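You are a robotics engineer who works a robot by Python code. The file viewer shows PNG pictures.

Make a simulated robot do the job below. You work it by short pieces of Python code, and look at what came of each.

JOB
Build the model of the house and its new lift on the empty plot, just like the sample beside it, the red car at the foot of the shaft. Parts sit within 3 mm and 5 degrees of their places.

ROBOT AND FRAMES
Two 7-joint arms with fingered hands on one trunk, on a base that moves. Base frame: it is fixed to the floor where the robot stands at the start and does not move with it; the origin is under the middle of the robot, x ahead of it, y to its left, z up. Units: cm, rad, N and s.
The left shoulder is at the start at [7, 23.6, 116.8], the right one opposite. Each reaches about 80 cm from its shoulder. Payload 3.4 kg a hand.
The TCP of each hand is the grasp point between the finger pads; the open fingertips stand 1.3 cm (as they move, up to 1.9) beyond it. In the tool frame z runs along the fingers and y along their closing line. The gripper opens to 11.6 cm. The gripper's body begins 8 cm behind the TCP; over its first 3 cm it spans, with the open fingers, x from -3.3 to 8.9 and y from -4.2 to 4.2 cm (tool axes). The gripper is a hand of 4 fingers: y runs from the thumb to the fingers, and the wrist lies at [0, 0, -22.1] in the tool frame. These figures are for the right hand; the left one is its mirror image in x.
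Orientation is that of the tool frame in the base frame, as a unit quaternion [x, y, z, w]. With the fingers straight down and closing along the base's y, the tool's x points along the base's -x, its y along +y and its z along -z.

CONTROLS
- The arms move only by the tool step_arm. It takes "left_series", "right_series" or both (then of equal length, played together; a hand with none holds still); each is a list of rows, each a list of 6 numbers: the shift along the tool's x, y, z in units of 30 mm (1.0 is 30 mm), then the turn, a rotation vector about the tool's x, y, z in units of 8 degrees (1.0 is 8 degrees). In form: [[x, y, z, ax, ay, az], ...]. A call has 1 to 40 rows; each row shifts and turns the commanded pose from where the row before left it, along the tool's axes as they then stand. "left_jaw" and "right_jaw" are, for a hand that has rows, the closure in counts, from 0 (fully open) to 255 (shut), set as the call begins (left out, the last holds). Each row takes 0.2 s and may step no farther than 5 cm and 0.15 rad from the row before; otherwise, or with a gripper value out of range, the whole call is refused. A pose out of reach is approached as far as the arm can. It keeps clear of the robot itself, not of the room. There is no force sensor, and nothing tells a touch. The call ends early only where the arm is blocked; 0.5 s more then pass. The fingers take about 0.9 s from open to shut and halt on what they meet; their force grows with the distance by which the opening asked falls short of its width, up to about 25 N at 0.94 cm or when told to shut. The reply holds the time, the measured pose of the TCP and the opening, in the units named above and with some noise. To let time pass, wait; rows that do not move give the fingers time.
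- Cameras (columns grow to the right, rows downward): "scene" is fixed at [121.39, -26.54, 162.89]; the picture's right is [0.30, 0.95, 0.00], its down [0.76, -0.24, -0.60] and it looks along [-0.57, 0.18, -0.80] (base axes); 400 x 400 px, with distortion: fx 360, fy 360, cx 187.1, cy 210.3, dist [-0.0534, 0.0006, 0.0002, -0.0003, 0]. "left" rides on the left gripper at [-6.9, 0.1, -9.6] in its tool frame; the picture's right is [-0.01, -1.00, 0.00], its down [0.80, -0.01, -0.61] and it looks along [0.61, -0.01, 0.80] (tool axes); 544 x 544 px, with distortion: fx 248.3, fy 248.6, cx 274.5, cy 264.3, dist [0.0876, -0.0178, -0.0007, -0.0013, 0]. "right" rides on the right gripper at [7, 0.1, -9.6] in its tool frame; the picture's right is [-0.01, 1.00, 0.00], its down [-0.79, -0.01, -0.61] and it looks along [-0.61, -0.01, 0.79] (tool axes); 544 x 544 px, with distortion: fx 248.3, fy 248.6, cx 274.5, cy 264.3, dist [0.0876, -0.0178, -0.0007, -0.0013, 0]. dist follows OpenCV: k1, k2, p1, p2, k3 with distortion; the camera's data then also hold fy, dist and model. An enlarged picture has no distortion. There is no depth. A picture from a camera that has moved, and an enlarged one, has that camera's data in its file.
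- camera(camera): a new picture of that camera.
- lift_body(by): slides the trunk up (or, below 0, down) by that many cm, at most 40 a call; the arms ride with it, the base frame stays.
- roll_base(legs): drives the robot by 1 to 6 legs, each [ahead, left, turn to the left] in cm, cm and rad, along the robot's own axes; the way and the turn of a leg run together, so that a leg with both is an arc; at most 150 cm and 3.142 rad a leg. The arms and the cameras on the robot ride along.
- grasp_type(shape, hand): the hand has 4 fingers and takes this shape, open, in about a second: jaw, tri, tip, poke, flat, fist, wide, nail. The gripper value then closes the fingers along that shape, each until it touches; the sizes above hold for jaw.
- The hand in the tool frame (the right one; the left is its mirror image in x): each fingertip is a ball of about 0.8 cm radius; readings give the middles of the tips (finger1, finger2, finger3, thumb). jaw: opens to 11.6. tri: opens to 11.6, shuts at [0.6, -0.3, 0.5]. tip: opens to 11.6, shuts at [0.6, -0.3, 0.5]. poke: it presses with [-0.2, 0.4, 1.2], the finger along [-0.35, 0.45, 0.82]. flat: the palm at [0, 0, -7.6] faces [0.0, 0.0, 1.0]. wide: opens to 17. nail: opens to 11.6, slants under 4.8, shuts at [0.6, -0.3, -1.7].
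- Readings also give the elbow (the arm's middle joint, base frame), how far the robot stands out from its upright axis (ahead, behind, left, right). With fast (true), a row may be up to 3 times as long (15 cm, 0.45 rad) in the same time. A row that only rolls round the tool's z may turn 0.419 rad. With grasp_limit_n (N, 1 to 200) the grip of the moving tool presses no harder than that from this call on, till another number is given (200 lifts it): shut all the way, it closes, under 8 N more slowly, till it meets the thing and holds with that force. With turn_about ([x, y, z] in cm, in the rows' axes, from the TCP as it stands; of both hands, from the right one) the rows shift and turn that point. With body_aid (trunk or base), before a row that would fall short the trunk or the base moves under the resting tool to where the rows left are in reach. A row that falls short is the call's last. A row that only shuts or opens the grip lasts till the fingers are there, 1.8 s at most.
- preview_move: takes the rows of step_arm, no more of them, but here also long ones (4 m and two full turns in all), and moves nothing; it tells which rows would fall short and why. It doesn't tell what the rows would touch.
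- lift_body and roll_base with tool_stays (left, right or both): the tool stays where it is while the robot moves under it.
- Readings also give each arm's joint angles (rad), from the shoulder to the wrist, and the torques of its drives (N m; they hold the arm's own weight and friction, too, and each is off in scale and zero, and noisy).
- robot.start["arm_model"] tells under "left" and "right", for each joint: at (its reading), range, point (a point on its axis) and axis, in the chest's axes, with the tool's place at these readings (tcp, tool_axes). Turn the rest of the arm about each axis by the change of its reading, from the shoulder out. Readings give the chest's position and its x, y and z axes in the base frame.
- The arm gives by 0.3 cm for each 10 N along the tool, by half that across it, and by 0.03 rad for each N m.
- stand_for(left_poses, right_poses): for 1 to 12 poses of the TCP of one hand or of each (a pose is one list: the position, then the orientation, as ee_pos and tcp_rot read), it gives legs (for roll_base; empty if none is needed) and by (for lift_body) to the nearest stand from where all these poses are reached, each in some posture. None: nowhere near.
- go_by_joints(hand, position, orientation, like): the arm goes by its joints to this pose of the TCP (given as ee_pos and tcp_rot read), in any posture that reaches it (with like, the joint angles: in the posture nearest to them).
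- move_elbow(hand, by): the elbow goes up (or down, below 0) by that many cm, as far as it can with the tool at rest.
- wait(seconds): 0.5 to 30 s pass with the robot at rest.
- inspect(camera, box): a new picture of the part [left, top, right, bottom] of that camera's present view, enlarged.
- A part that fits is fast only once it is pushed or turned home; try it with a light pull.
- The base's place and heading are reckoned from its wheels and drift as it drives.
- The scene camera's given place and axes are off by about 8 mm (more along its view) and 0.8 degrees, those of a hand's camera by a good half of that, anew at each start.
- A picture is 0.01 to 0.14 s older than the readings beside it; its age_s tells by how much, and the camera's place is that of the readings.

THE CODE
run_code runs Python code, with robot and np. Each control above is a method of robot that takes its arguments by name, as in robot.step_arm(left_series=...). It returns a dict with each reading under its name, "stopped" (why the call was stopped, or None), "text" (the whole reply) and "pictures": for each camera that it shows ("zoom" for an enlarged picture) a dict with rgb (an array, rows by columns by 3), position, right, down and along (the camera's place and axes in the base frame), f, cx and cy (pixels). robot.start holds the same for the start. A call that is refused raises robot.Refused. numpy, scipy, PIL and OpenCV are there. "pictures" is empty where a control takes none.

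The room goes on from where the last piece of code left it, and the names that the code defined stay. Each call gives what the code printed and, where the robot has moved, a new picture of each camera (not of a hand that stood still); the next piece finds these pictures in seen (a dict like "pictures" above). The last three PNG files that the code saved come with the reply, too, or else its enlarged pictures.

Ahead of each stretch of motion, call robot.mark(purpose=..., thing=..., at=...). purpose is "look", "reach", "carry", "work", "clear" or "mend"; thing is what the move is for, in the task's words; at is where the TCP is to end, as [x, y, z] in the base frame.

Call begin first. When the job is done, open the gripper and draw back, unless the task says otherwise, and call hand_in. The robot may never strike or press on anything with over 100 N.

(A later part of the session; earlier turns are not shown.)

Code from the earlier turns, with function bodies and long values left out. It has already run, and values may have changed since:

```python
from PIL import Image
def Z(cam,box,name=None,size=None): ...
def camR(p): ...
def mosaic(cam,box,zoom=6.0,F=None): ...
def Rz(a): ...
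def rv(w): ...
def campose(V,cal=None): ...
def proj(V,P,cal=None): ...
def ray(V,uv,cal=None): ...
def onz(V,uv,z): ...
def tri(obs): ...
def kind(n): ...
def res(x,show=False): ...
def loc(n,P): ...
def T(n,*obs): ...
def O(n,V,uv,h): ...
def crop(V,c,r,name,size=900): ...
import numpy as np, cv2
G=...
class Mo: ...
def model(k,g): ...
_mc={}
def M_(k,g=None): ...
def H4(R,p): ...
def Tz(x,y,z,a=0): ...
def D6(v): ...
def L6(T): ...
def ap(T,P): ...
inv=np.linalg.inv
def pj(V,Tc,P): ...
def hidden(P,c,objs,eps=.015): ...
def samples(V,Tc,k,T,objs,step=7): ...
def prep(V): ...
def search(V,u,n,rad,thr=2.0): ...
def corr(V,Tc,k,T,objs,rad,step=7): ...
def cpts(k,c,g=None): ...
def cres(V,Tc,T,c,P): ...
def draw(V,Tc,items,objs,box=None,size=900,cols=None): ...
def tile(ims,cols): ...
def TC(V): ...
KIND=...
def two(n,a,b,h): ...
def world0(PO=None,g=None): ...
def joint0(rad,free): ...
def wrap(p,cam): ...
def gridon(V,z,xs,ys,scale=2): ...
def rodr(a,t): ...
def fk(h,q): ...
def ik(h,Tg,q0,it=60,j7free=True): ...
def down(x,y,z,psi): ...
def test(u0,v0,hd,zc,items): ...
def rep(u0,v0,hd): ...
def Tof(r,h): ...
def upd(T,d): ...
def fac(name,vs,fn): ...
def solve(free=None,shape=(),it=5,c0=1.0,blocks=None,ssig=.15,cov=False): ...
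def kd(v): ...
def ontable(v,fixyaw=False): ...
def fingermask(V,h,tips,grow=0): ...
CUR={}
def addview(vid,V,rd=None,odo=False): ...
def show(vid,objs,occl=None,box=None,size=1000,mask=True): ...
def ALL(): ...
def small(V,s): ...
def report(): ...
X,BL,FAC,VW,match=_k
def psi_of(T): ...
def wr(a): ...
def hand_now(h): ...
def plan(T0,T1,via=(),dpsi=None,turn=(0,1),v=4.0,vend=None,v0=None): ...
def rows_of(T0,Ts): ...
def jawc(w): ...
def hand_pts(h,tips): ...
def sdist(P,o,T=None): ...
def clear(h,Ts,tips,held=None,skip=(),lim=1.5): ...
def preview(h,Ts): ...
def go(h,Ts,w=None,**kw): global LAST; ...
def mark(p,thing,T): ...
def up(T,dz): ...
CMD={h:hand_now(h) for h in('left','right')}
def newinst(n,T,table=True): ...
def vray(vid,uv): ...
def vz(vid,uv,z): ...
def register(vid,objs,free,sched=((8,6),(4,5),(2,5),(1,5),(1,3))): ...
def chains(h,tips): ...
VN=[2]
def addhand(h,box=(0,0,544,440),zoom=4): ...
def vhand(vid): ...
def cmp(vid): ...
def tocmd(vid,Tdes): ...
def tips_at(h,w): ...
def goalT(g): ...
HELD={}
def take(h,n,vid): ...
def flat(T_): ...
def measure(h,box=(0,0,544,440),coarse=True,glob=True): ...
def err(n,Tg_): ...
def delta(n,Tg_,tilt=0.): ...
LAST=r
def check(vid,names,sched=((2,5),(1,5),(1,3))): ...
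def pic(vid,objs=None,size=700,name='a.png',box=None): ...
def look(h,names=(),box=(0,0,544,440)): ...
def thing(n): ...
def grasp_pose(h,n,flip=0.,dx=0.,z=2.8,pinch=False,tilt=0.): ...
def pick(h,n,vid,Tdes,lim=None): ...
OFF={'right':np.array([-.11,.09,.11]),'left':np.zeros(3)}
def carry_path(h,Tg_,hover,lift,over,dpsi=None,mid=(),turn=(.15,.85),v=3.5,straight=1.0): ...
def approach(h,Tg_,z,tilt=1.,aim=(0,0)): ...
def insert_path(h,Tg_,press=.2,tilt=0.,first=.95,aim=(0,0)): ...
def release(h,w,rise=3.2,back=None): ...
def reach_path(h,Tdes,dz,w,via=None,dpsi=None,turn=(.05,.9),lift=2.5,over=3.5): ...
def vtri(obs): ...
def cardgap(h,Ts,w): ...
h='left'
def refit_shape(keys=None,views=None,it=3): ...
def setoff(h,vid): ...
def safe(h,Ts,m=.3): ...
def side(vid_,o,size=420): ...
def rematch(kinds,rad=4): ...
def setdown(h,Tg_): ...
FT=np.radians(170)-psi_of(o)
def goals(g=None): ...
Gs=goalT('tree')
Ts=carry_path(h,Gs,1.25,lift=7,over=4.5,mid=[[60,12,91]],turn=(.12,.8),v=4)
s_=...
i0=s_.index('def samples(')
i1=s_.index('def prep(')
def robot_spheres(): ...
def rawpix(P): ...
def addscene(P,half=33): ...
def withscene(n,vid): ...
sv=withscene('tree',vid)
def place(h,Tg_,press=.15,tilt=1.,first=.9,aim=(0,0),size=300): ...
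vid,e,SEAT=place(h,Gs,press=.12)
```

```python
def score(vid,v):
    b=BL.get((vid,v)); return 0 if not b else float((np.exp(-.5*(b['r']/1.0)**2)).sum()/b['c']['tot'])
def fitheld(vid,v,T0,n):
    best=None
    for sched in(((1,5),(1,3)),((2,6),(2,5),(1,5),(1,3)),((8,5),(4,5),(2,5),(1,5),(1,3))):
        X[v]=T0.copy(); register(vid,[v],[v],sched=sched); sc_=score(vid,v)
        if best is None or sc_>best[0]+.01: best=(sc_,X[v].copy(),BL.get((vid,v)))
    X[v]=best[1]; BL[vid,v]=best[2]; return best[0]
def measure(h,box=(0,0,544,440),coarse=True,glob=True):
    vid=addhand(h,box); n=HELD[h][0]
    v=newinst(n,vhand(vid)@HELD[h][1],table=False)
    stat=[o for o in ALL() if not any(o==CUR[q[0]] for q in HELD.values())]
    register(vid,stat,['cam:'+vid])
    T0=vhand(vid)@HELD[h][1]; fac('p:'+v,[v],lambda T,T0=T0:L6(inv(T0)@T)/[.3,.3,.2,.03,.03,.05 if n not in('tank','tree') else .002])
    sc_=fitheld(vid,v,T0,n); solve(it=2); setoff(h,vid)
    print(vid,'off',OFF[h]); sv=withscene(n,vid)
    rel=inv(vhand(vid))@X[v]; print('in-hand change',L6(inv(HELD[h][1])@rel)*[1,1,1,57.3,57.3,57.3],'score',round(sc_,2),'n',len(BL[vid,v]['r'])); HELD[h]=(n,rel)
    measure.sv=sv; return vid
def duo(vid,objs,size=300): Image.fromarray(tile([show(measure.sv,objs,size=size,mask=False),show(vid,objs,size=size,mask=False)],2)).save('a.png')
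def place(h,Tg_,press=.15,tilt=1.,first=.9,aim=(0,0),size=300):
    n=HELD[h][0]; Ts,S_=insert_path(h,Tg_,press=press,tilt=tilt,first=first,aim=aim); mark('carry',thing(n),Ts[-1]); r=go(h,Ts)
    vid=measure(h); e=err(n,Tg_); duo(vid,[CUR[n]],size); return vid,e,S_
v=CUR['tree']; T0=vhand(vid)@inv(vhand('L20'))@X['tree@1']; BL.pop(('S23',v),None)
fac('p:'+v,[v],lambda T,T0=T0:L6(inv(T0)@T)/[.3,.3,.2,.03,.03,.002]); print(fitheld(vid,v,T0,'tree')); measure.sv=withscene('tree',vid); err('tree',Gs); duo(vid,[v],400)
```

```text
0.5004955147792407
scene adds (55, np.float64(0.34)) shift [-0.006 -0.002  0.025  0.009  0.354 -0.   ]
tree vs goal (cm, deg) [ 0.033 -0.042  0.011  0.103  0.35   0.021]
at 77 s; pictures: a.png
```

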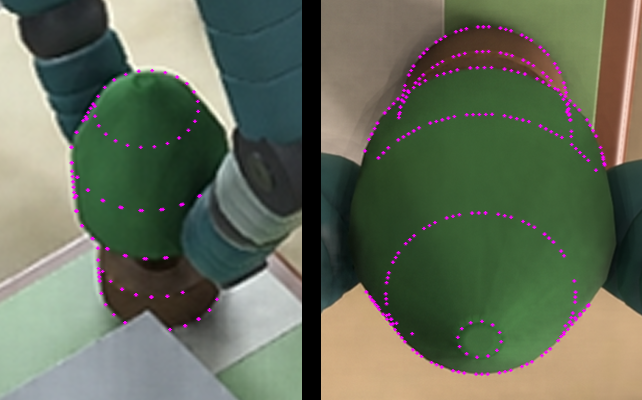

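```python
release(h,4.0,rise=4.0)
GPL=grasp_pose(h,'yellow',flip=np.pi,dx=0,z=2.7)
Ts=reach_path(h,GPL,3.6,6.4,via=[[51,4,89.5]],lift=1.5,over=1.6); safe(h,Ts)
mark('reach',thing('yellow'),Ts[-1]); go(h,Ts,w=6.4)
vidL=look('left',['yellow']); setoff('left',vidL)
h='right'; vidR=look('right',['b4']); setoff('right',vidR)
sv=addscene(X[CUR['tree']][:3,3]); match(sv,ALL(),4,step=5); solve([CUR['tree']],it=4); err('tree',goalT('tree'))
Image.fromarray(tile([show(sv,[CUR['tree']],size=300,mask=False),show(vidR,[CUR['b4']],size=600,mask=False)],2)).save('a.png')
```

```text
release {'table': 3.23, 'other hand': 34.5}
t 79.7 rows 6 stopped None width 3.96 | cam-cmd [-0.013 -0.058  0.028] [-0.18  0.26 -0.05] | read-cam [-0.07  0.03 -0.04] q [ 1.25  0.39 -1.69  2.26 -1.99  1.58 -1.33] chest 120.39
18 psi -143.8 [42.182 15.935 86.634] {'yellow@0': (1.95, 17), 'table': 5.33, 'other hand': 34.9} {'table': 7.34, 'other hand': 34.9} every row is in reach
t 84.5 rows 18 stopped None width 6.35 | cam-cmd [0.018 0.077 0.228] [-0.17 -0.32 -0.1 ] | read-cam [ 0.   -0.1  -0.04] q [ 1.03  1.57 -1.53  2.49 -1.99  1.27 -0.4 ] chest 120.44
L25 vision - cmd [ 0.03 -0.08  0.14] [-0.08 -0.17 -0.08]
L25 vision - camN [ 0.01 -0.16 -0.09] [0.09 0.15 0.02]
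L25 vision - read [ 0.01 -0.05 -0.04] [-0.   -0.03  0.05]
yellow@0 moved [ 0.007  0.008  0.003  0.    -0.009 -0.016] 357 of 357 med 0.49
R26 vision - cmd [-0.04  0.34  0.04] [-0.    0.01  0.19]
R26 vision - camN [-0.13  0.01 -0.  ] [0.32 0.04 0.  ]
R26 vision - read [-0.04  0.07 -0.03] [ 0.06 -0.07 -0.04]
b4@0 moved [0.003 0.    0.004 0.    0.004 0.018] 286 of 286 med 0.37
tree vs goal (cm, deg) [ 0.014 -0.03  -0.036 -0.033  0.017  9.795]
at 84 s; pictures: scene, left, a.png
```

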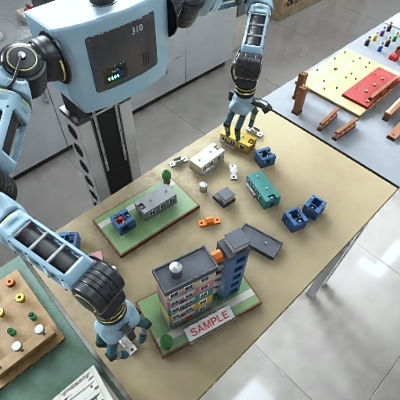

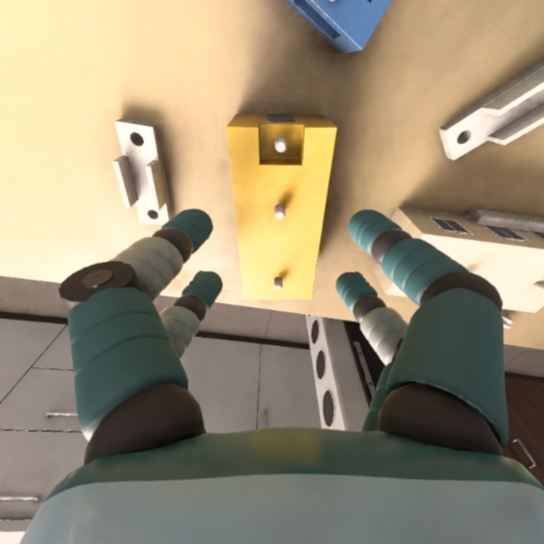

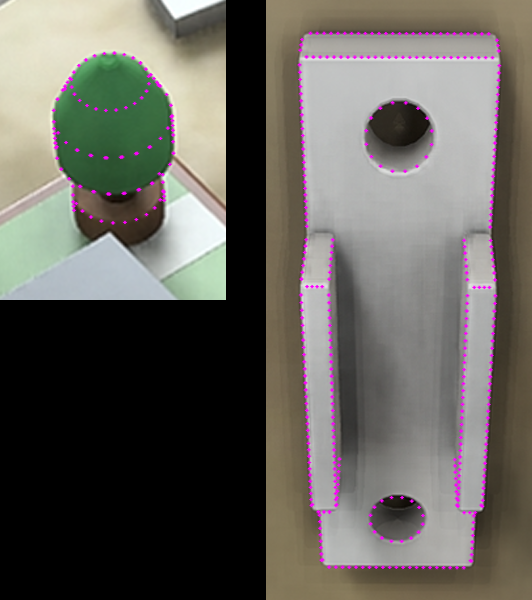

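```python
LEV={'H':['grey'],'S':['shB']}
def bridge_goal(i,flip):
    a=ap(X[CUR[LEV['H'][i]]],[G['p3'],0,0]); b=ap(X[CUR[LEV['S'][i]]],[G['sp3'],0,0]); T_=goalT('B%d'%i); m=(a+b)/2
    print('peg span',np.linalg.norm((b-a)[:2]).round(3),'holes',round(2*G['bh'],3),'shift',(m-T_[:3,3])@T_[:3,:3]*[1,1,0])
    return Tz(m[0],m[1],T_[2,3],np.arctan2(*(b-a)[1::-1])+flip)
pick(h,'b4',vidR,grasp_pose(h,'b4',flip=np.pi,z=1.35,pinch=True,tilt=np.radians(8)))
Gs=bridge_goal(0,np.pi)
Ts=carry_path(h,Gs,1.3,lift=8,over=4.5,mid=[[80,-32,91]],turn=(.25,.85),v=4); safe(h,Ts); print(cardgap(h,Ts,1.9))
mark('carry',thing('b4'),Ts[-1]); go(h,Ts)
vid=measure(h); err('b4',Gs); duo(vid,[CUR['b4'],CUR['grey'],CUR['shB']],700)
```

```text
{'b4@0': (0.16, 4), 'table': 0.43, 'other hand': 60.6}
t 85.8 rows 5 stopped None width 2.89 | cam-cmd [-0.067  0.3    0.043] [-0.19  0.04  0.23] | read-cam [-0.04 -0.04  0.17] q [ 1.01  0.87 -1.17  1.14 -1.9   1.24  1.77] chest 120.44
t 87.1 rows 1 stopped None width 1.12 | cam-cmd [-0.061  0.322 -0.115] [-0.21  0.01  0.2 ] | read-cam [0.05 0.12 0.26] q [ 1.    0.87 -1.18  1.14 -1.91  1.24  1.77] chest 120.44
[[1.88, 1.76, 0.52], [-1.87, 0.66, 0.49], [-1.91, -0.81, 0.62], [1.87, -1.74, 0.39]]
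peg span 4.541 holes 4.589 shift [ 0.019  0.032 -0.   ]
21 psi -69.9 [ 62.574 -22.097  87.937] {'grey@3': (1.39, 20), 'held-grey@3': (0.48, 20), 'shB@6': (1.34, 20), 'held-shB@6': (0.51, 20), 'held-car@5': (0.6, 20), 'table': 0.57, 'other hand': 33.7} every row is in reach
1.998274825039445
t 92.0 rows 21 stopped None width 1.19 | cam-cmd [-0.14   0.199  0.159] [-0.03  0.03  0.22] | read-cam [0.1  0.12 0.01] q [ 0.89  1.06 -1.3   2.42 -2.01  1.45  1.4 ] chest 120.16
R28 off [-0.108  0.277  0.218]
scene adds (88, np.float64(0.18)) shift [ 0.023  0.003 -0.033  0.111 -0.249 -0.062]
in-hand change [ 0.052  0.011  0.158 -2.49   0.137 -0.476] score 0.74 n 270
b4 vs goal (cm, deg) [ 0.012  0.094  1.639 -2.41   0.177 -0.358]
at 92 s; pictures: scene, right, a.png
```

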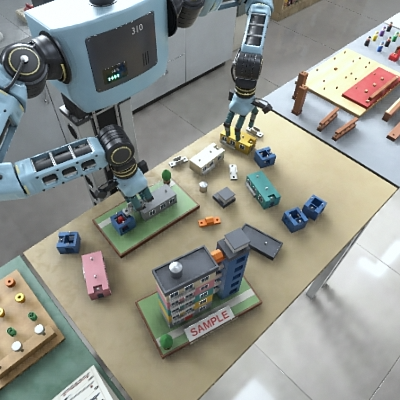

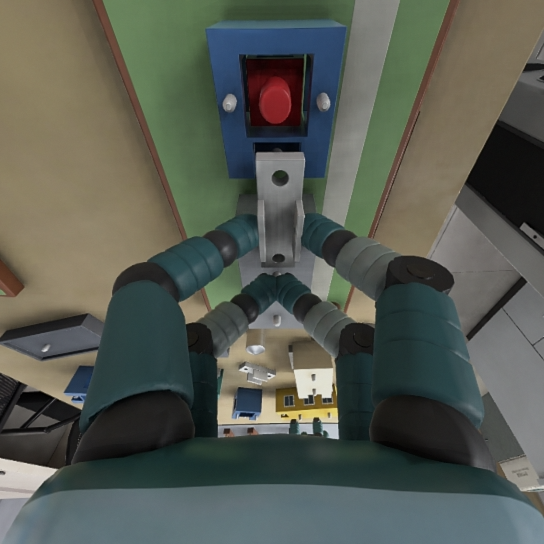

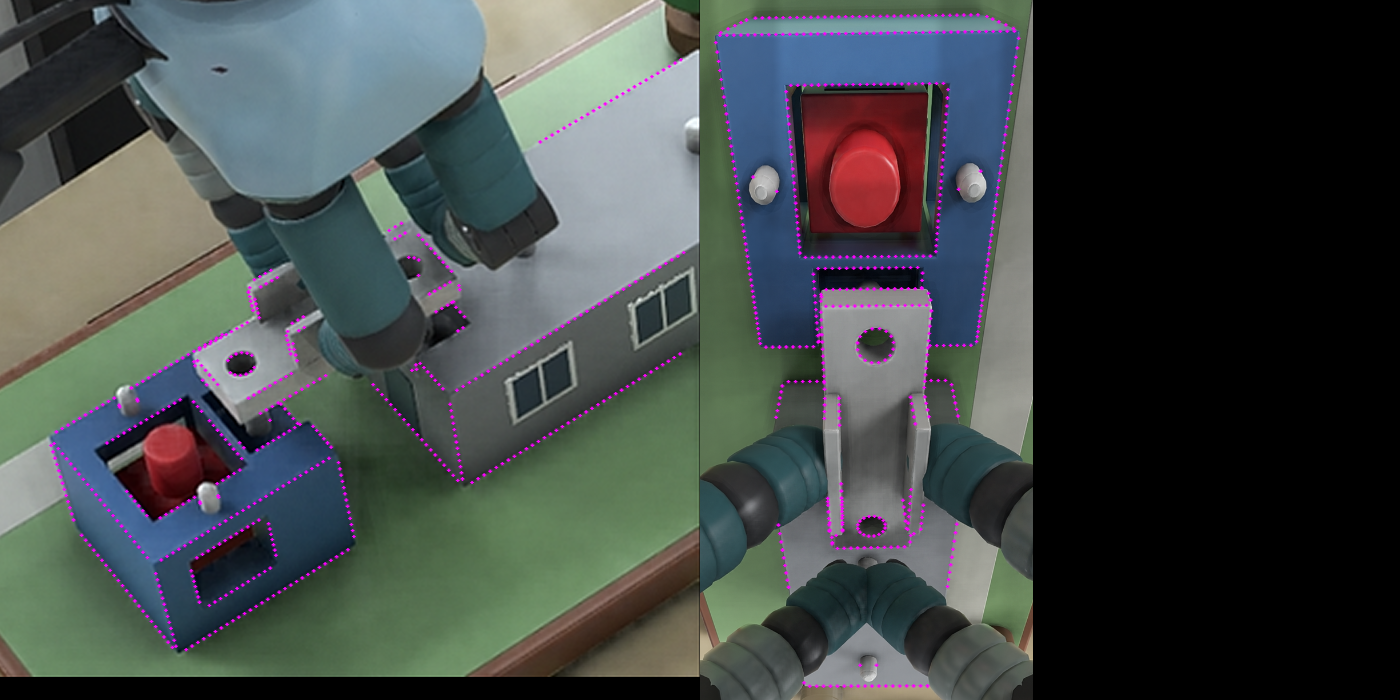

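```python
Ts,SEAT=approach(h,Gs,1.0); go(h,Ts)
vid=measure(h); err('b4',Gs); duo(vid,[CUR['b4']],300)
```

```text
t 93.5 rows 2 stopped None width 1.16 | cam-cmd [-0.022  0.342  0.096] [ 0.23 -0.04  0.19] | read-cam [-0.04 -0.15  0.13] q [ 0.88  1.05 -1.3   2.38 -1.98  1.44  1.36] chest 120.16
R30 off [-0.114  0.288  0.192]
scene adds (71, np.float64(0.17)) shift [ 0.048  0.001 -0.068  0.018 -0.555 -0.049]
in-hand change [ 0.017  0.005 -0.038  1.016 -0.171  0.187] score 0.75 n 264
b4 vs goal (cm, deg) [ 0.038  0.006  0.927  0.848 -0.402  0.316]
at 94 s; pictures: scene, right, a.png
```

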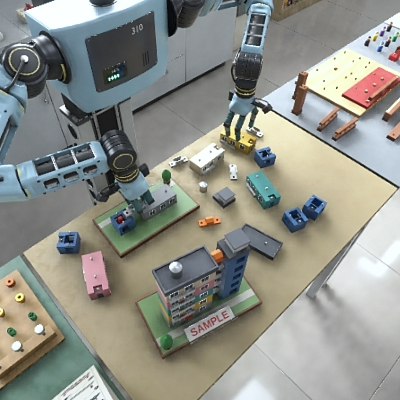

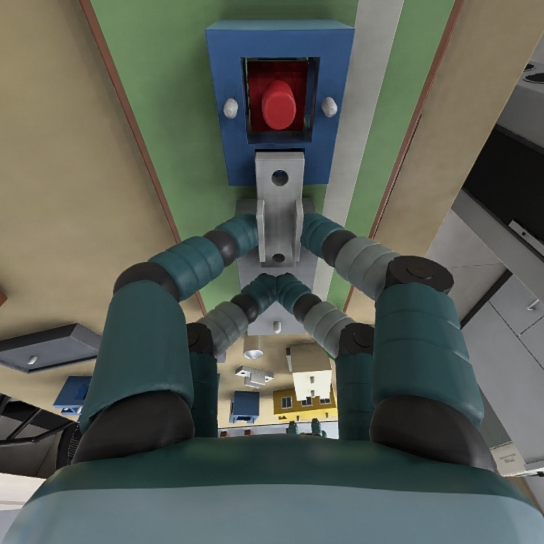

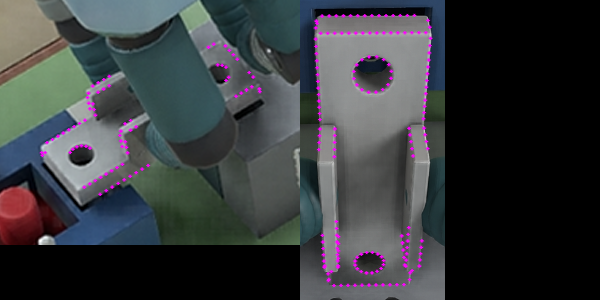

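```python
def insert_path(h,Tg_,press=.2,tilt=0.,first=.95,aim=(0,0)):
    n=HELD[h][0]; Ts_=delta(n,Tg_@Tz(*aim,0),tilt)@CMD[h]; z0=CMD[h][2,3]-Ts_[2,3]; z1=min(first,z0)
    zs=list(np.linspace(z0,z1,max(1 if z0-z1<.15 else 2,int(np.ceil((z0-z1)/.55)))+1)[1:])+list(np.linspace(z1,-press,int(np.ceil((z1+press)/.22))+1)[1:])
    return [up(Ts_,z) for z in zs],Ts_
vid,e,SEAT=place(h,Gs,press=.1,tilt=.5,first=.9,size=500)
```

```text
t 95.0 rows 6 stopped None width 1.2 | cam-cmd [-0.109  0.209  0.818] [-0.23 -0.37  0.1 ] | read-cam [-0.06 -0.08  0.03] q [ 0.87  1.05 -1.31  2.38 -2.    1.44  1.37] chest 120.31
R32 off [-0.18   0.201  0.852]
scene adds (81, np.float64(0.13)) shift [ 0.043  0.008 -0.061  0.307 -0.549  0.077]
in-hand change [ 0.002  0.008  0.183  0.484 -0.328  0.117] score 0.76 n 272
b4 vs goal (cm, deg) [-0.076  0.099  0.761  0.782  0.053 -0.006]
at 95 s; pictures: scene, right, a.png
```

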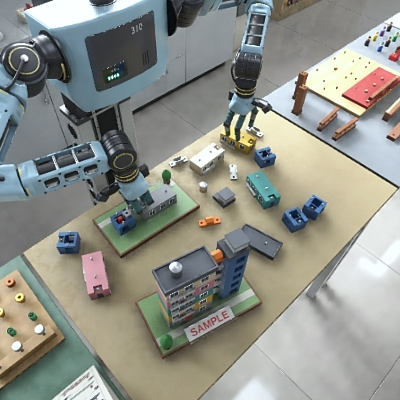

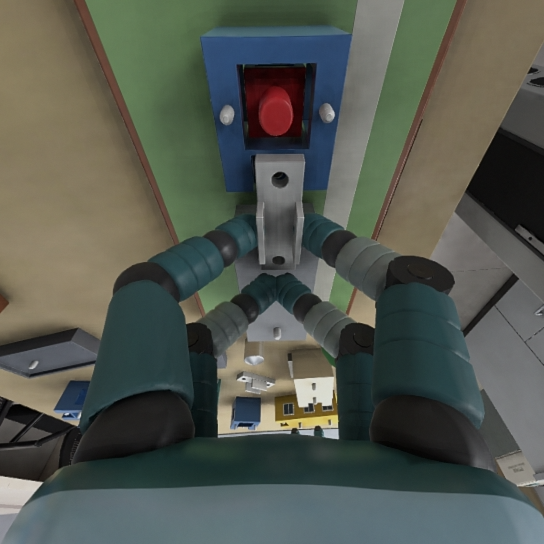

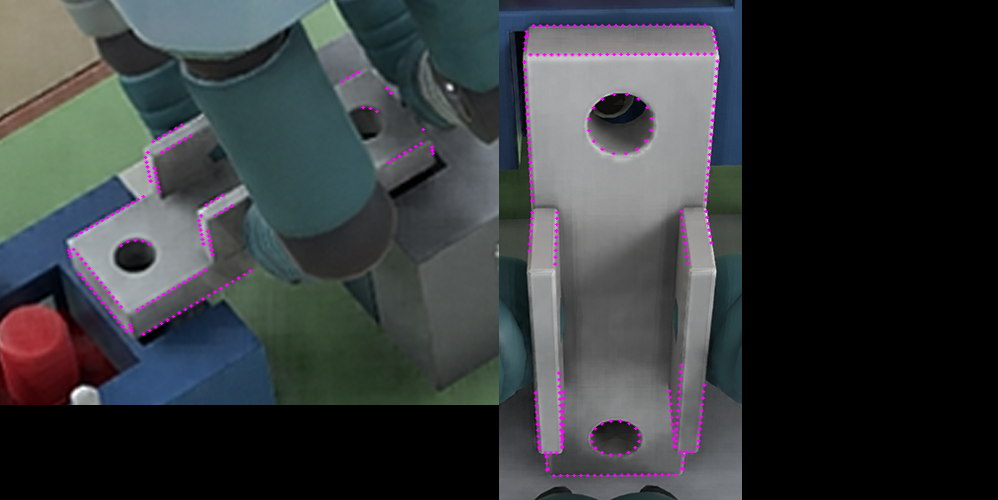

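```python
mark('mend',thing('b4'),up(SEAT,.62)); go(h,[up(SEAT,.3),up(SEAT,.62)])
vid=measure(h); err('b4',Gs); duo(vid,[CUR['b4']],300)
for n_,g_ in(('grey','H0'),('shB','S0')):
    v=CUR[n_]; b=BL[vid,v]; print(n_,np.median(np.abs(b['r'])).round(2)); err(n_,goalT(g_))
```

```text
t 95.7 rows 2 stopped None width 1.23 | cam-cmd [-0.115  0.31   0.265] [-0.2  -0.12  0.16] | read-cam [-0.09 -0.18 -0.07] q [ 0.87  1.05 -1.31  2.38 -2.    1.44  1.37] chest 120.4
R34 off [-0.142  0.21   0.205]
scene adds (78, np.float64(0.11)) shift [ 0.037  0.003 -0.053 -0.036 -0.496 -0.015]
in-hand change [ 0.003  0.027 -0.063 -0.715 -0.041  0.027] score 0.78 n 266
b4 vs goal (cm, deg) [-0.076  0.096  0.771  0.293 -0.051 -0.003]
grey 0.38
grey vs goal (cm, deg) [ 0.043  0.053 -0.01   0.118 -0.     0.007]
shB 0.63
shB vs goal (cm, deg) [-0.019  0.016 -0.004  0.184 -0.079  0.013]
at 96 s; pictures: scene, a.png
```

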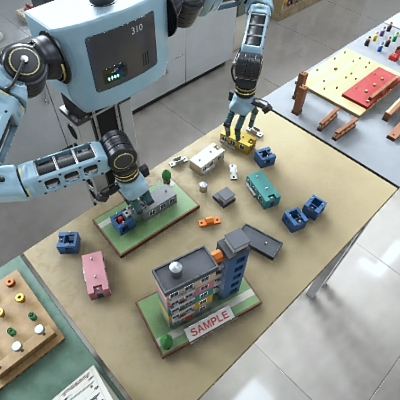

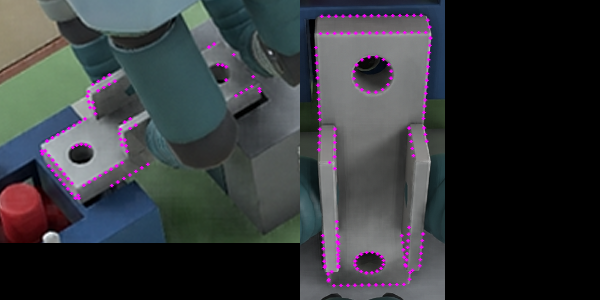

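```python
def shifted(T_,Tg_,d): T_=T_.copy(); T_[:3,3]+=Tg_[:3,:3]@np.array(d,float); return T_
T0=CMD[h].copy()
go(h,[shifted(T0,Gs,(.045,-.055,.04)),shifted(T0,Gs,(.09,-.11,0)),shifted(T0,Gs,(.09,-.11,-.15))])
vid=measure(h); err('b4',Gs); duo(vid,[CUR['b4']],300)
```

```text
t 96.7 rows 3 stopped None width 1.22 | cam-cmd [-0.175  0.345  0.164] [-0.03  0.   -0.06] | read-cam [ 0.02 -0.15  0.05] q [ 0.87  1.04 -1.31  2.37 -2.    1.44  1.37] chest 120.42
R36 off [-0.162  0.248  0.172]
scene adds (85, np.float64(0.15)) shift [ 0.043  0.024 -0.177  0.691  1.388  0.17 ]
in-hand change [-0.107 -0.011 -0.065 -0.65   4.987  0.005] score 0.7 n 272
b4 vs goal (cm, deg) [-0.04  -0.019  0.512 -0.37   4.636 -0.029]
at 97 s; pictures: scene, a.png
```

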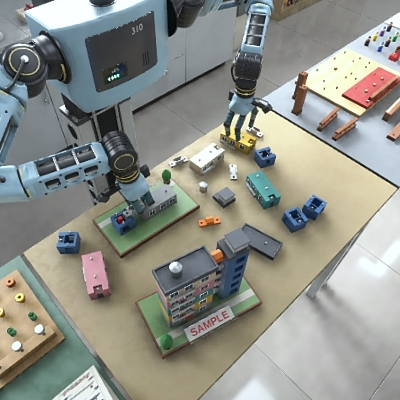

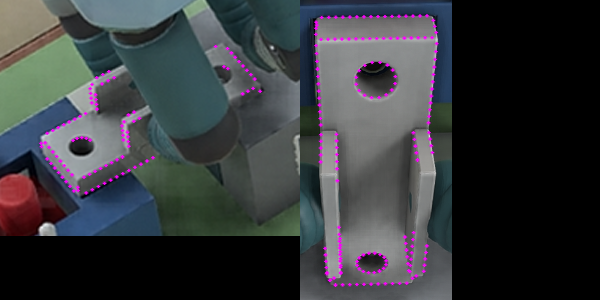

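```python
T0=CMD[h].copy()
go(h,[shifted(T0,Gs,(.05,.01,0)),shifted(T0,Gs,(.10,.015,-.03)),shifted(T0,Gs,(.10,.015,-.2))])
vid=measure(h); err('b4',Gs); duo(vid,[CUR['b4']],300)
```

```text
t 97.6 rows 3 stopped None width 1.23 | cam-cmd [-0.149  0.221  0.237] [ 0.   -0.22  0.13] | read-cam [-0.01 -0.07  0.03] q [ 0.87  1.04 -1.31  2.37 -2.01  1.44  1.37] chest 120.43
R38 off [-0.157  0.226  0.226]
scene adds (84, np.float64(0.15)) shift [ 0.04   0.004 -0.044  0.086 -0.309  0.005]
in-hand change [-0.072  0.001  0.027 -0.128  2.31   0.03 ] score 0.81 n 245
b4 vs goal (cm, deg) [-0.033  0.001  0.4   -0.517  6.973 -0.009]
at 98 s; pictures: scene, a.png
```

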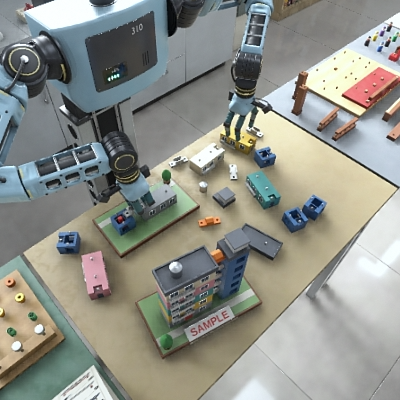

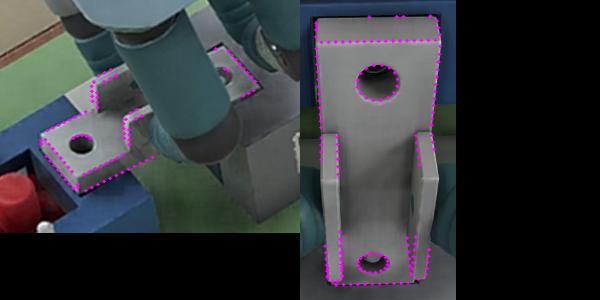

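```python
a_=Z('right',[236,115,326,205])['rgb']; b_=Z('right',[236,205,326,295])['rgb']
c=rawpix(X[CUR['b4']][:3,3]); c_=Z('scene',[int(c[0]-16),int(c[1]-16),int(c[0]+16),int(c[1]+16)])['rgb']
Image.fromarray(tile([cv2.resize(np.vstack([a_,b_]),(500,1000),interpolation=cv2.INTER_AREA),cv2.resize(c_,(1000,1000),interpolation=cv2.INTER_CUBIC)[:,:500],cv2.resize(c_,(1000,1000),interpolation=cv2.INTER_CUBIC)[:,500:]],3)).save('a.png')
for n_ in('grey','shB'):
    v=CUR[n_]; T_=X[v].copy(); X['tmp@0']=T_.copy(); KIND['tmp']=kd(v); fac('tmp',['tmp@0'],lambda T,T_=T_:L6(inv(T_)@T)/[1,1,.01,.001,.001,.1])
    occ=[o for o in ALL() if o!=v]+['tmp@0']
    for rad in(5,3):
        match(vid,['tmp@0'],rad,occ); match(measure.sv,['tmp@0'],3,occ); solve(['tmp@0'],it=4)
    print(n_,'now rel. to bridge goal',L6(inv(Gs)@X['tmp@0']@Tz(0,0,0,np.pi))*[1,1,1,57.3,57.3,57.3],'moved',L6(inv(T_)@X['tmp@0'])[:2]); del X['tmp@0'],FAC['tmp']; BL.pop((vid,'tmp@0'),None); BL.pop((measure.sv,'tmp@0'),None)
print(LAST['right_fingertips'],{k:round(G[k],3) for k in('BL','BW','bh','bhr','snx','nx','nw','sp3','p3','pr')})
```

```text
grey now rel. to bridge goal [ 6.988  0.04  -3.032 -0.158 -0.141  0.52 ] moved [-0.018 -0.   ]
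shB now rel. to bridge goal [-3.964 -0.039 -3.013 -0.178  0.07   0.582] moved [-0.001  0.011]
[[1.93, 1.52, 0.4], [-1.85, 0.4, 0.41], [-1.85, -0.61, 0.38], [1.85, -1.41, 0.3]] {'BL': np.float64(6.068), 'BW': np.float64(1.931), 'bh': np.float64(2.294), 'bhr': np.float64(0.338), 'snx': np.float64(-0.892), 'nx': np.float64(3.878), 'nw': np.float64(1.058), 'sp3': np.float64(-1.694), 'p3': np.float64(4.692), 'pr': np.float64(0.295)}
at 98 s; pictures: a.png
```

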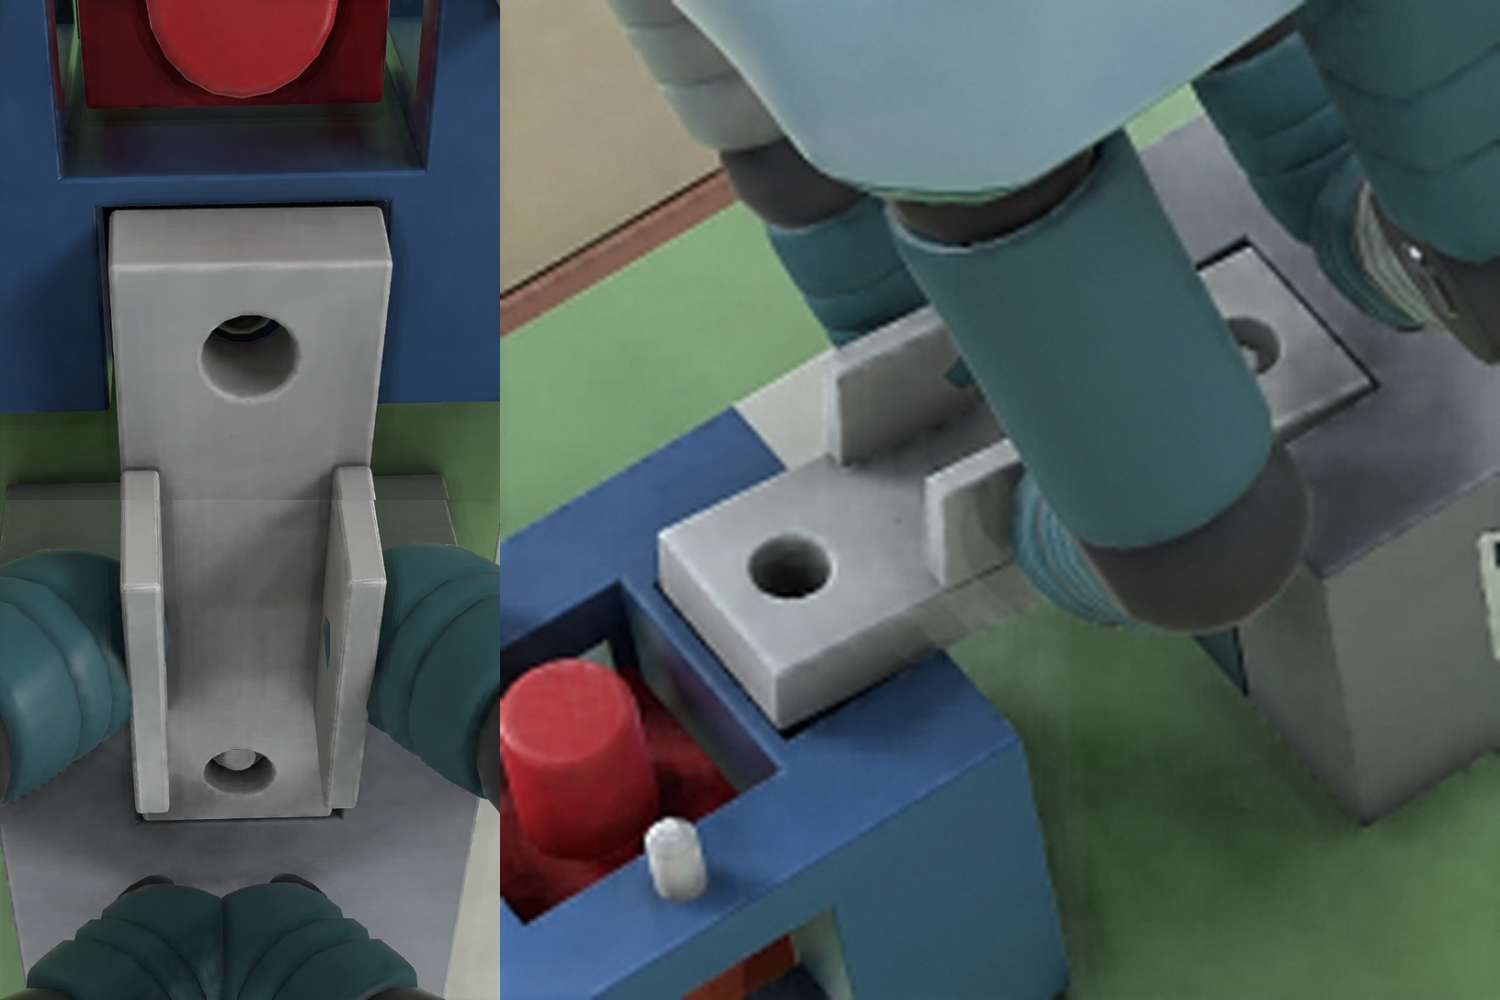

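```python
T0=CMD[h].copy()
go(h,[shifted(T0,Gs,(.05,-.01,0)),shifted(T0,Gs,(.09,-.02,-.02)),shifted(T0,Gs,(.08,-.02,-.12))])
vid=measure(h); err('b4',Gs); duo(vid,[CUR['b4']],300)
```

```text
t 98.3 rows 3 stopped None width 1.23 | cam-cmd [-0.218  0.17   0.235] [0.11 0.05 0.04] | read-cam [-0.   -0.09 -0.07] q [ 0.86  1.04 -1.31  2.37 -2.01  1.43  1.37] chest 120.41
R40 off [-0.138  0.146  0.197]
scene adds (76, np.float64(0.8)) shift [ 0.06   0.013 -0.083  0.553 -0.663 -0.077]
in-hand change [-0.024 -0.001  0.026  0.165 -6.826 -0.06 ] score 0.67 n 222
b4 vs goal (cm, deg) [-0.053 -0.01   0.278 -0.325  0.061 -0.031]
at 98 s; pictures: scene, a.png
```

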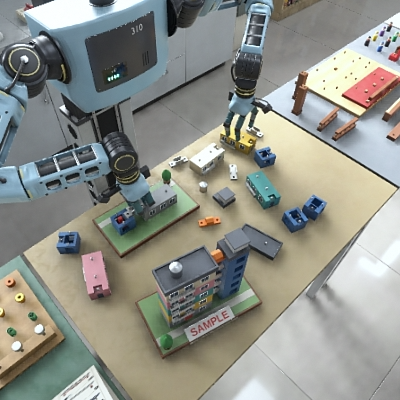

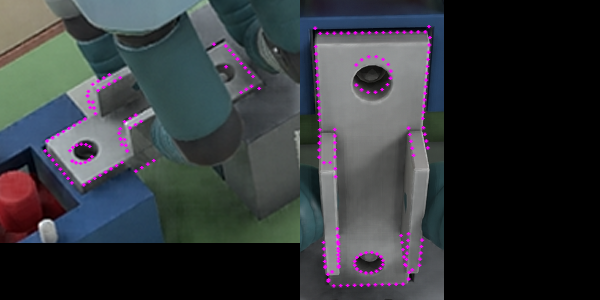

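```python
def refit_multi(vid,n,inits):
    v=CUR[n]; sv=measure.sv; best=None
    for T0 in inits:
        X[v]=T0.copy(); fac('p:'+v,[v],lambda T,T0=T0:L6(inv(T0)@T)/[.3,.3,.3,.05,.05,.05])
        for rad in(5,3,3): match(vid,[v],rad,ALL()); match(sv,[v],min(rad,3),ALL(),step=5); solve([v],it=4,c0=rad/3)
        sc_=score(vid,v)+score(sv,v)
        if best is None or sc_>best[0]: best=(sc_,X[v].copy(),BL.get((vid,v)),BL.get((sv,v)),FAC['p:'+v])
    X[v]=best[1]; BL[vid,v]=best[2]; FAC['p:'+v]=best[4]
    if best[3]: BL[sv,v]=best[3]
    h_=VW[vid]['cam']
    if h_ in HELD: HELD[h_]=(n,inv(vhand(vid))@X[v])
    return best[0]
print(refit_multi(vid,'b4',[Gs@D6(np.array([0,0,z,0,np.radians(p),0])) for z in(.2,.3) for p in(2,4,5.5)])); e=err('b4',Gs)
T0=CMD[h].copy(); dx=-1.2*np.radians(e[4])-max(e[0],0); dz=e[2]+.1
go(h,[shifted(T0,Gs,(dx*f,0,-dz*f)) for f in(.35,.7,1)])
vid=measure(h); print(refit_multi(vid,'b4',[Gs@D6(np.array([0,0,z,0,np.radians(p),0])) for z,p in((0,0),(.1,2),(.25,4))])); err('b4',Gs); duo(vid,[CUR['b4']],500)
```

```text
1.6369290868864017
b4 vs goal (cm, deg) [ 0.077 -0.006  0.226 -0.399  1.873  0.107]
t 99.2 rows 3 stopped None width 1.23 | cam-cmd [-0.108  0.26   0.143] [0.13 0.03 0.06] | read-cam [-0.09 -0.06  0.11] q [ 0.86  1.04 -1.32  2.36 -2.01  1.42  1.36] chest 120.42
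R42 off [-0.142  0.226  0.283]
scene adds (69, np.float64(0.22)) shift [ 0.041  0.008 -0.041  0.21  -0.265  0.039]
in-hand change [ 0.044  0.006  0.012 -0.035 -1.86   0.014] score 0.74 n 217
1.5914323691427907
b4 vs goal (cm, deg) [ 0.084 -0.022 -0.006 -0.352 -0.08   0.141]
at 99 s; pictures: scene, a.png
```

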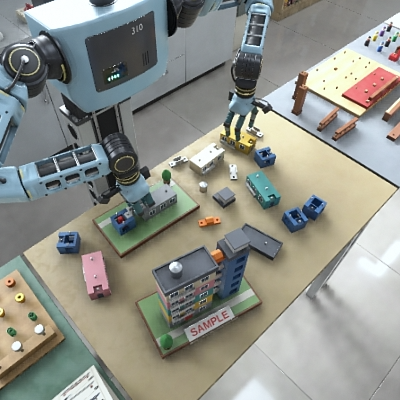

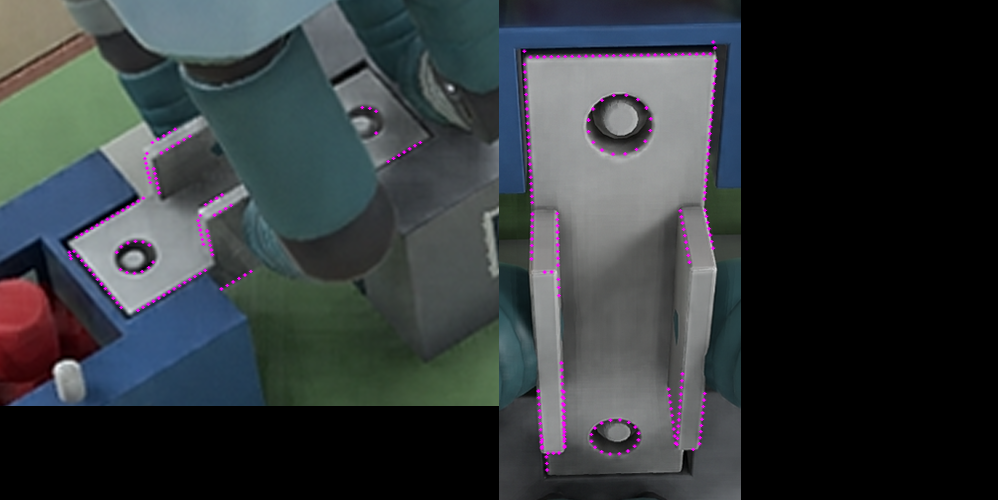

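```python
release(h,3.0,rise=2.6)
def recheck(h,names,goalsof):
    "free x, y and yaw of placed parts afresh, from one hand view and the scene"
    vid=addhand(h); vs=[]
    for n in names:
        T_=X[CUR[n]]; v=newinst(n,T_,table=False); T0=Tz(T_[0,3],T_[1,3],goalsof[n][2,3],psi_of(T_)); X[v]=T0.copy()
        fac('p:'+v,[v],lambda T,T0=T0,n=n:L6(inv(T0)@T)/[.15,.15,.03,.002,.002,.02 if n not in('tank','tree') else .002]); vs.append(v)
    register(vid,[o for o in ALL() if o not in vs],['cam:'+vid]); sv=addscene(np.mean([X[v][:3,3] for v in vs],0)); measure.sv=sv
    for rad in(5,3,3): match(vid,ALL(),rad); match(sv,ALL(),3,step=5); solve(vs+['cam:'+vid],it=4,c0=rad/3)
    solve(it=2); setoff(h,vid)
    for n,v in zip(names,vs): print(round(score(vid,v),2),round(score(sv,v),2),end=' '); err(n,goalsof[n])
    return vid
GOAL={'grey':goalT('H0'),'shB':goalT('S0'),'b4':goalT('B0')@Tz(0,0,0,np.pi)}
vid=recheck(h,['grey','shB','b4'],GOAL); duo(vid,[CUR[n] for n in GOAL],500)
GP=grasp_pose(h,'shA',dx=.1,z=2.8)
Ts=reach_path(h,GP,3.3,6.0,via=[[68,-33,89.5]],lift=1.5,over=1.0,turn=(.05,.85))
```

```text
release {'grey@3': (-0.2, 0), 'shB@6': (0.4, 0), 'b4@8': (0.36, 1), 'table': 4.63, 'other hand': 33.6}
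t 101.7 rows 6 stopped None width 2.97 | cam-cmd [-0.135  0.281  0.14 ] [ 0.04  0.   -0.  ] | read-cam [ 0.02 -0.16  0.04] q [ 0.9   1.05 -1.27  2.4  -1.95  1.47  1.38] chest 120.41
0.77 0.9 grey vs goal (cm, deg) [-0.023  0.044 -0.012  0.11  -0.036  0.108]
0.88 0.93 shB vs goal (cm, deg) [-0.043  0.02   0.013  0.076  0.     0.024]
0.74 0.9 b4 vs goal (cm, deg) [ 0.062 -0.064  0.005 -0.042 -0.004 -0.478]
23 psi 75.1 [ 65.838 -42.529  86.445] {'shA@0': (1.69, 22), 'shB@7': (2.2, 12), 'b4@10': (2.14, 7), 'car@5': (2.29, 11), 'table': 5.14, 'other hand': 33.7} {'b4@10': (1.36, 0), 'table': 7.34, 'other hand': 33.8} every row is in reach
at 102 s; pictures: scene, right, a.png
```

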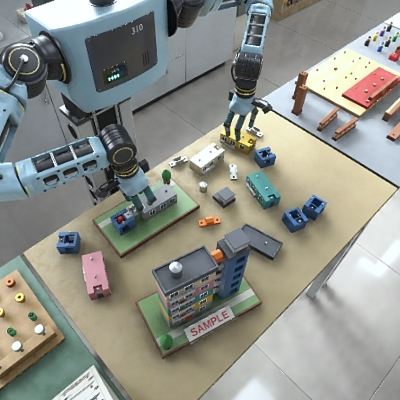

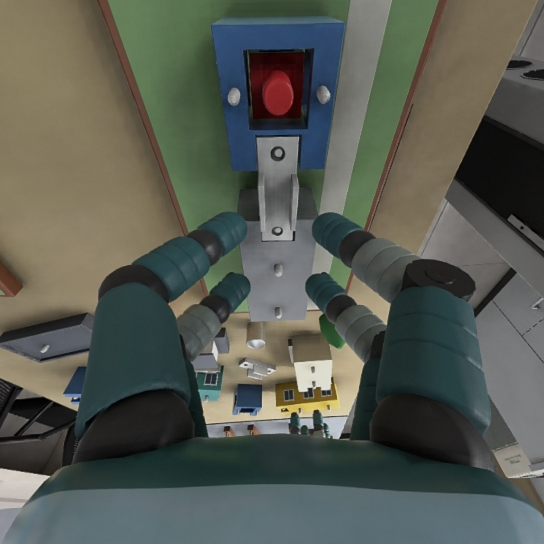

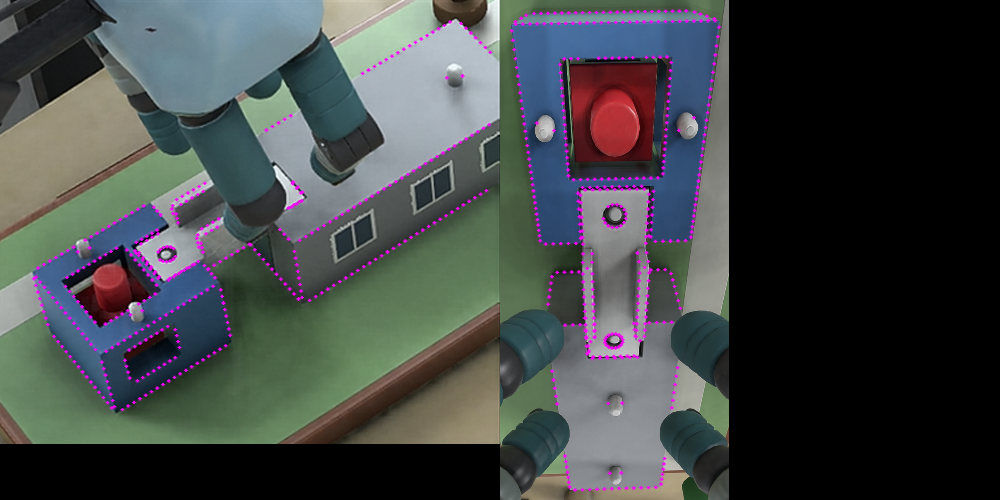

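```python
mark('reach',thing('shA'),Ts[-1]); go(h,Ts,w=6.0)
vid=look(h,['shA']); setoff(h,vid); pic(vid,[CUR['shA']],300)
def seen_ok(vid,n): s_=score(vid,CUR[n]); print('score',round(s_,2)); assert s_>.55
seen_ok(vid,'shA')
pick(h,'shA',vid,grasp_pose(h,'shA',dx=.1,z=2.8))
Gs=goalT('S1'); Ts=carry_path(h,Gs,1.7,lift=3.6,over=2.5,mid=[[69.5,-36,90.5]],turn=(.2,.85),v=3.5)
```

```text
t 106.9 rows 23 stopped None width 6.03 | cam-cmd [-0.166  0.073 -0.051] [ 0.24  0.37 -0.04] | read-cam [0.02 0.03 0.05] q [ 0.86  1.85 -1.46  2.5  -1.94  1.09 -1.69] chest 120.3
R46 vision - cmd [-0.08  0.12 -0.03] [0.15 0.33 0.04]
R46 vision - camN [0.09 0.04 0.02] [-0.09 -0.04  0.08]
R46 vision - read [ 0.07  0.02 -0.02] [-0.05  0.03  0.05]
shA@0 moved [-0.004  0.004 -0.     0.001  0.001 -0.006] 399 of 399 med 0.24
score 0.89
{'shA@0': (0.52, 2), 'table': 1.97, 'other hand': 47.9}
t 108.2 rows 5 stopped None width 6.03 | cam-cmd [-0.122  0.107  0.   ] [0.2  0.24 0.06] | read-cam [-0.04  0.    0.07] q [ 0.8   1.77 -1.51  2.45 -2.06  1.03 -1.62] chest 120.3
t 109.8 rows 1 stopped None width 4.01 | cam-cmd [-0.121  0.097 -0.02 ] [0.2  0.22 0.05] | read-cam [-0.04  0.    0.08] q [ 0.8   1.77 -1.52  2.44 -2.06  1.03 -1.62] chest 120.3
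[[1.92, 2.93, 0.51], [-1.87, 2.8, 0.5], [-1.97, -2.67, 0.41], [1.84, -2.67, 0.37]]
25 psi -69.2 [ 64.653 -27.387  90.384] {'held-pink@0': (1.9, 5), 'held-shB@7': (1.11, 24), 'held-b4@10': (0.69, 24), 'held-car@5': (1.89, 24), 'table': 2.11, 'other hand': 38.8} every row is in reach
at 110 s; pictures: scene, right, a.png
```

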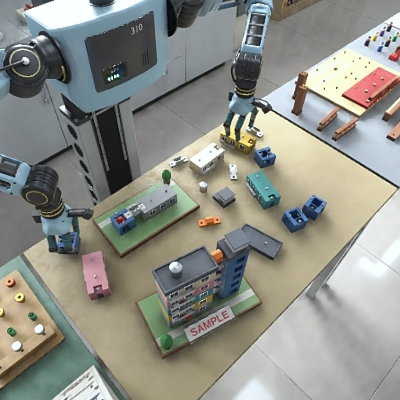

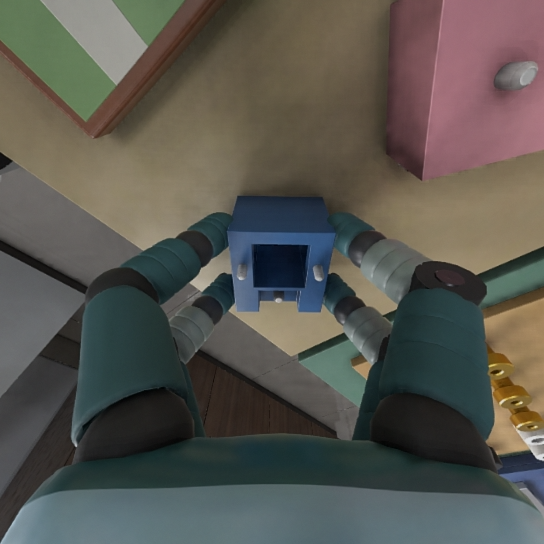

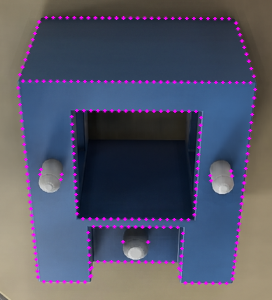

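```python
mark('carry',thing('shA'),Ts[-1]); go(h,Ts)
vid=measure(h); e=err('shA',Gs)
Ts,SEAT=approach(h,Gs,.95,aim=(0,.01)); go(h,Ts)
vid=measure(h); e=err('shA',Gs); err('shB',goalT('S0')); duo(vid,[CUR['shA'],CUR['shB']],400)
```

```text
t 115.2 rows 25 stopped None width 4.01 | cam-cmd [-0.064  0.287  0.021] [ 0.22 -0.06  0.2 ] | read-cam [ 0.03 -0.14  0.08] q [ 1.02  1.21 -1.34  2.48 -1.91  1.54  1.33] chest 120.17
R47 off [-0.12   0.245  0.027]
scene adds (111, np.float64(0.2)) shift [-0.02   0.009 -0.026  0.105  0.051 -0.039]
in-hand change [-0.04  -0.075  0.068  0.298 -0.421 -1.086] score 0.91 n 382
shA vs goal (cm, deg) [-0.188 -0.071  1.823  0.295 -0.236 -0.907]
t 116.1 rows 2 stopped None width 4.01 | cam-cmd [-0.051  0.178  0.011] [ 0.02 -0.3  -0.17] | read-cam [-0.06 -0.11 -0.02] q [ 1.    1.21 -1.35  2.47 -1.93  1.52  1.3 ] chest 120.17
R49 off [-0.08   0.157  0.036]
scene adds (111, np.float64(0.21)) shift [-0.015  0.012 -0.018  0.161  0.055 -0.057]
in-hand change [ 0.005  0.002  0.014  0.035  0.008 -0.022] score 0.92 n 383
shA vs goal (cm, deg) [ 0.114  0.035  0.972  0.254 -0.237 -0.405]
shB vs goal (cm, deg) [-0.037  0.02  -0.     0.07  -0.026  0.043]
at 116 s; pictures: scene, right, a.png
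```

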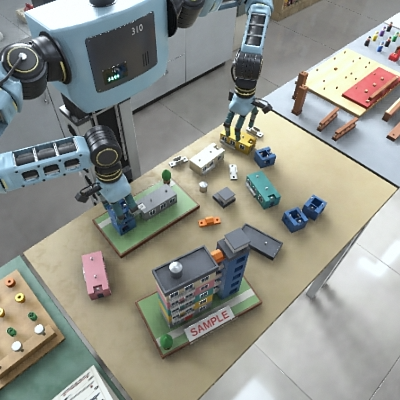

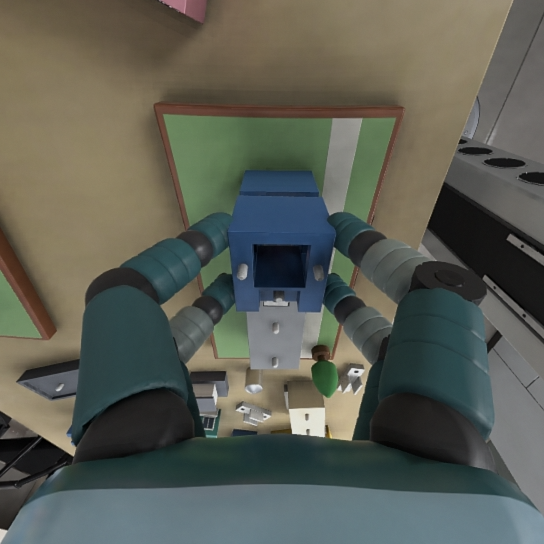

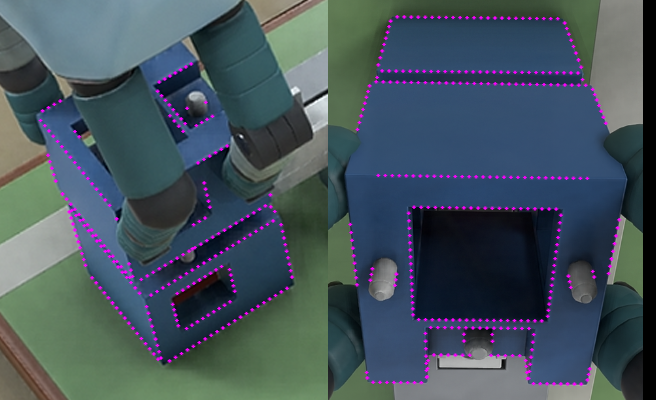

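```python
def aimg(n,Tg_,aim,gain):
    e=L6(inv(Tg_)@X[CUR[n]])[:2]; return tuple(np.array(aim)+(1-gain)*(e-np.array(aim)))
vid,e,SEAT=place(h,Gs,press=.15,tilt=0,first=.85,aim=aimg('shA',Gs,(-.02,.02),.8))
```

```text
t 117.6 rows 6 stopped None width 4.01 | cam-cmd [0.018 0.435 0.134] [ 0.11 -0.27 -0.12] | read-cam [-0.12 -0.24  0.07] q [ 0.98  1.2  -1.37  2.45 -1.96  1.51  1.3 ] chest 120.18
R51 off [-0.043  0.27   0.162]
scene adds (85, np.float64(0.23)) shift [-0.022  0.001 -0.017  0.013  0.171 -0.029]
in-hand change [-0.005 -0.011  0.014 -0.181  0.097  0.057] score 0.94 n 362
shA vs goal (cm, deg) [-0.091  0.087 -0.01   0.057 -0.142  0.133]
at 118 s; pictures: scene, right, a.png
```

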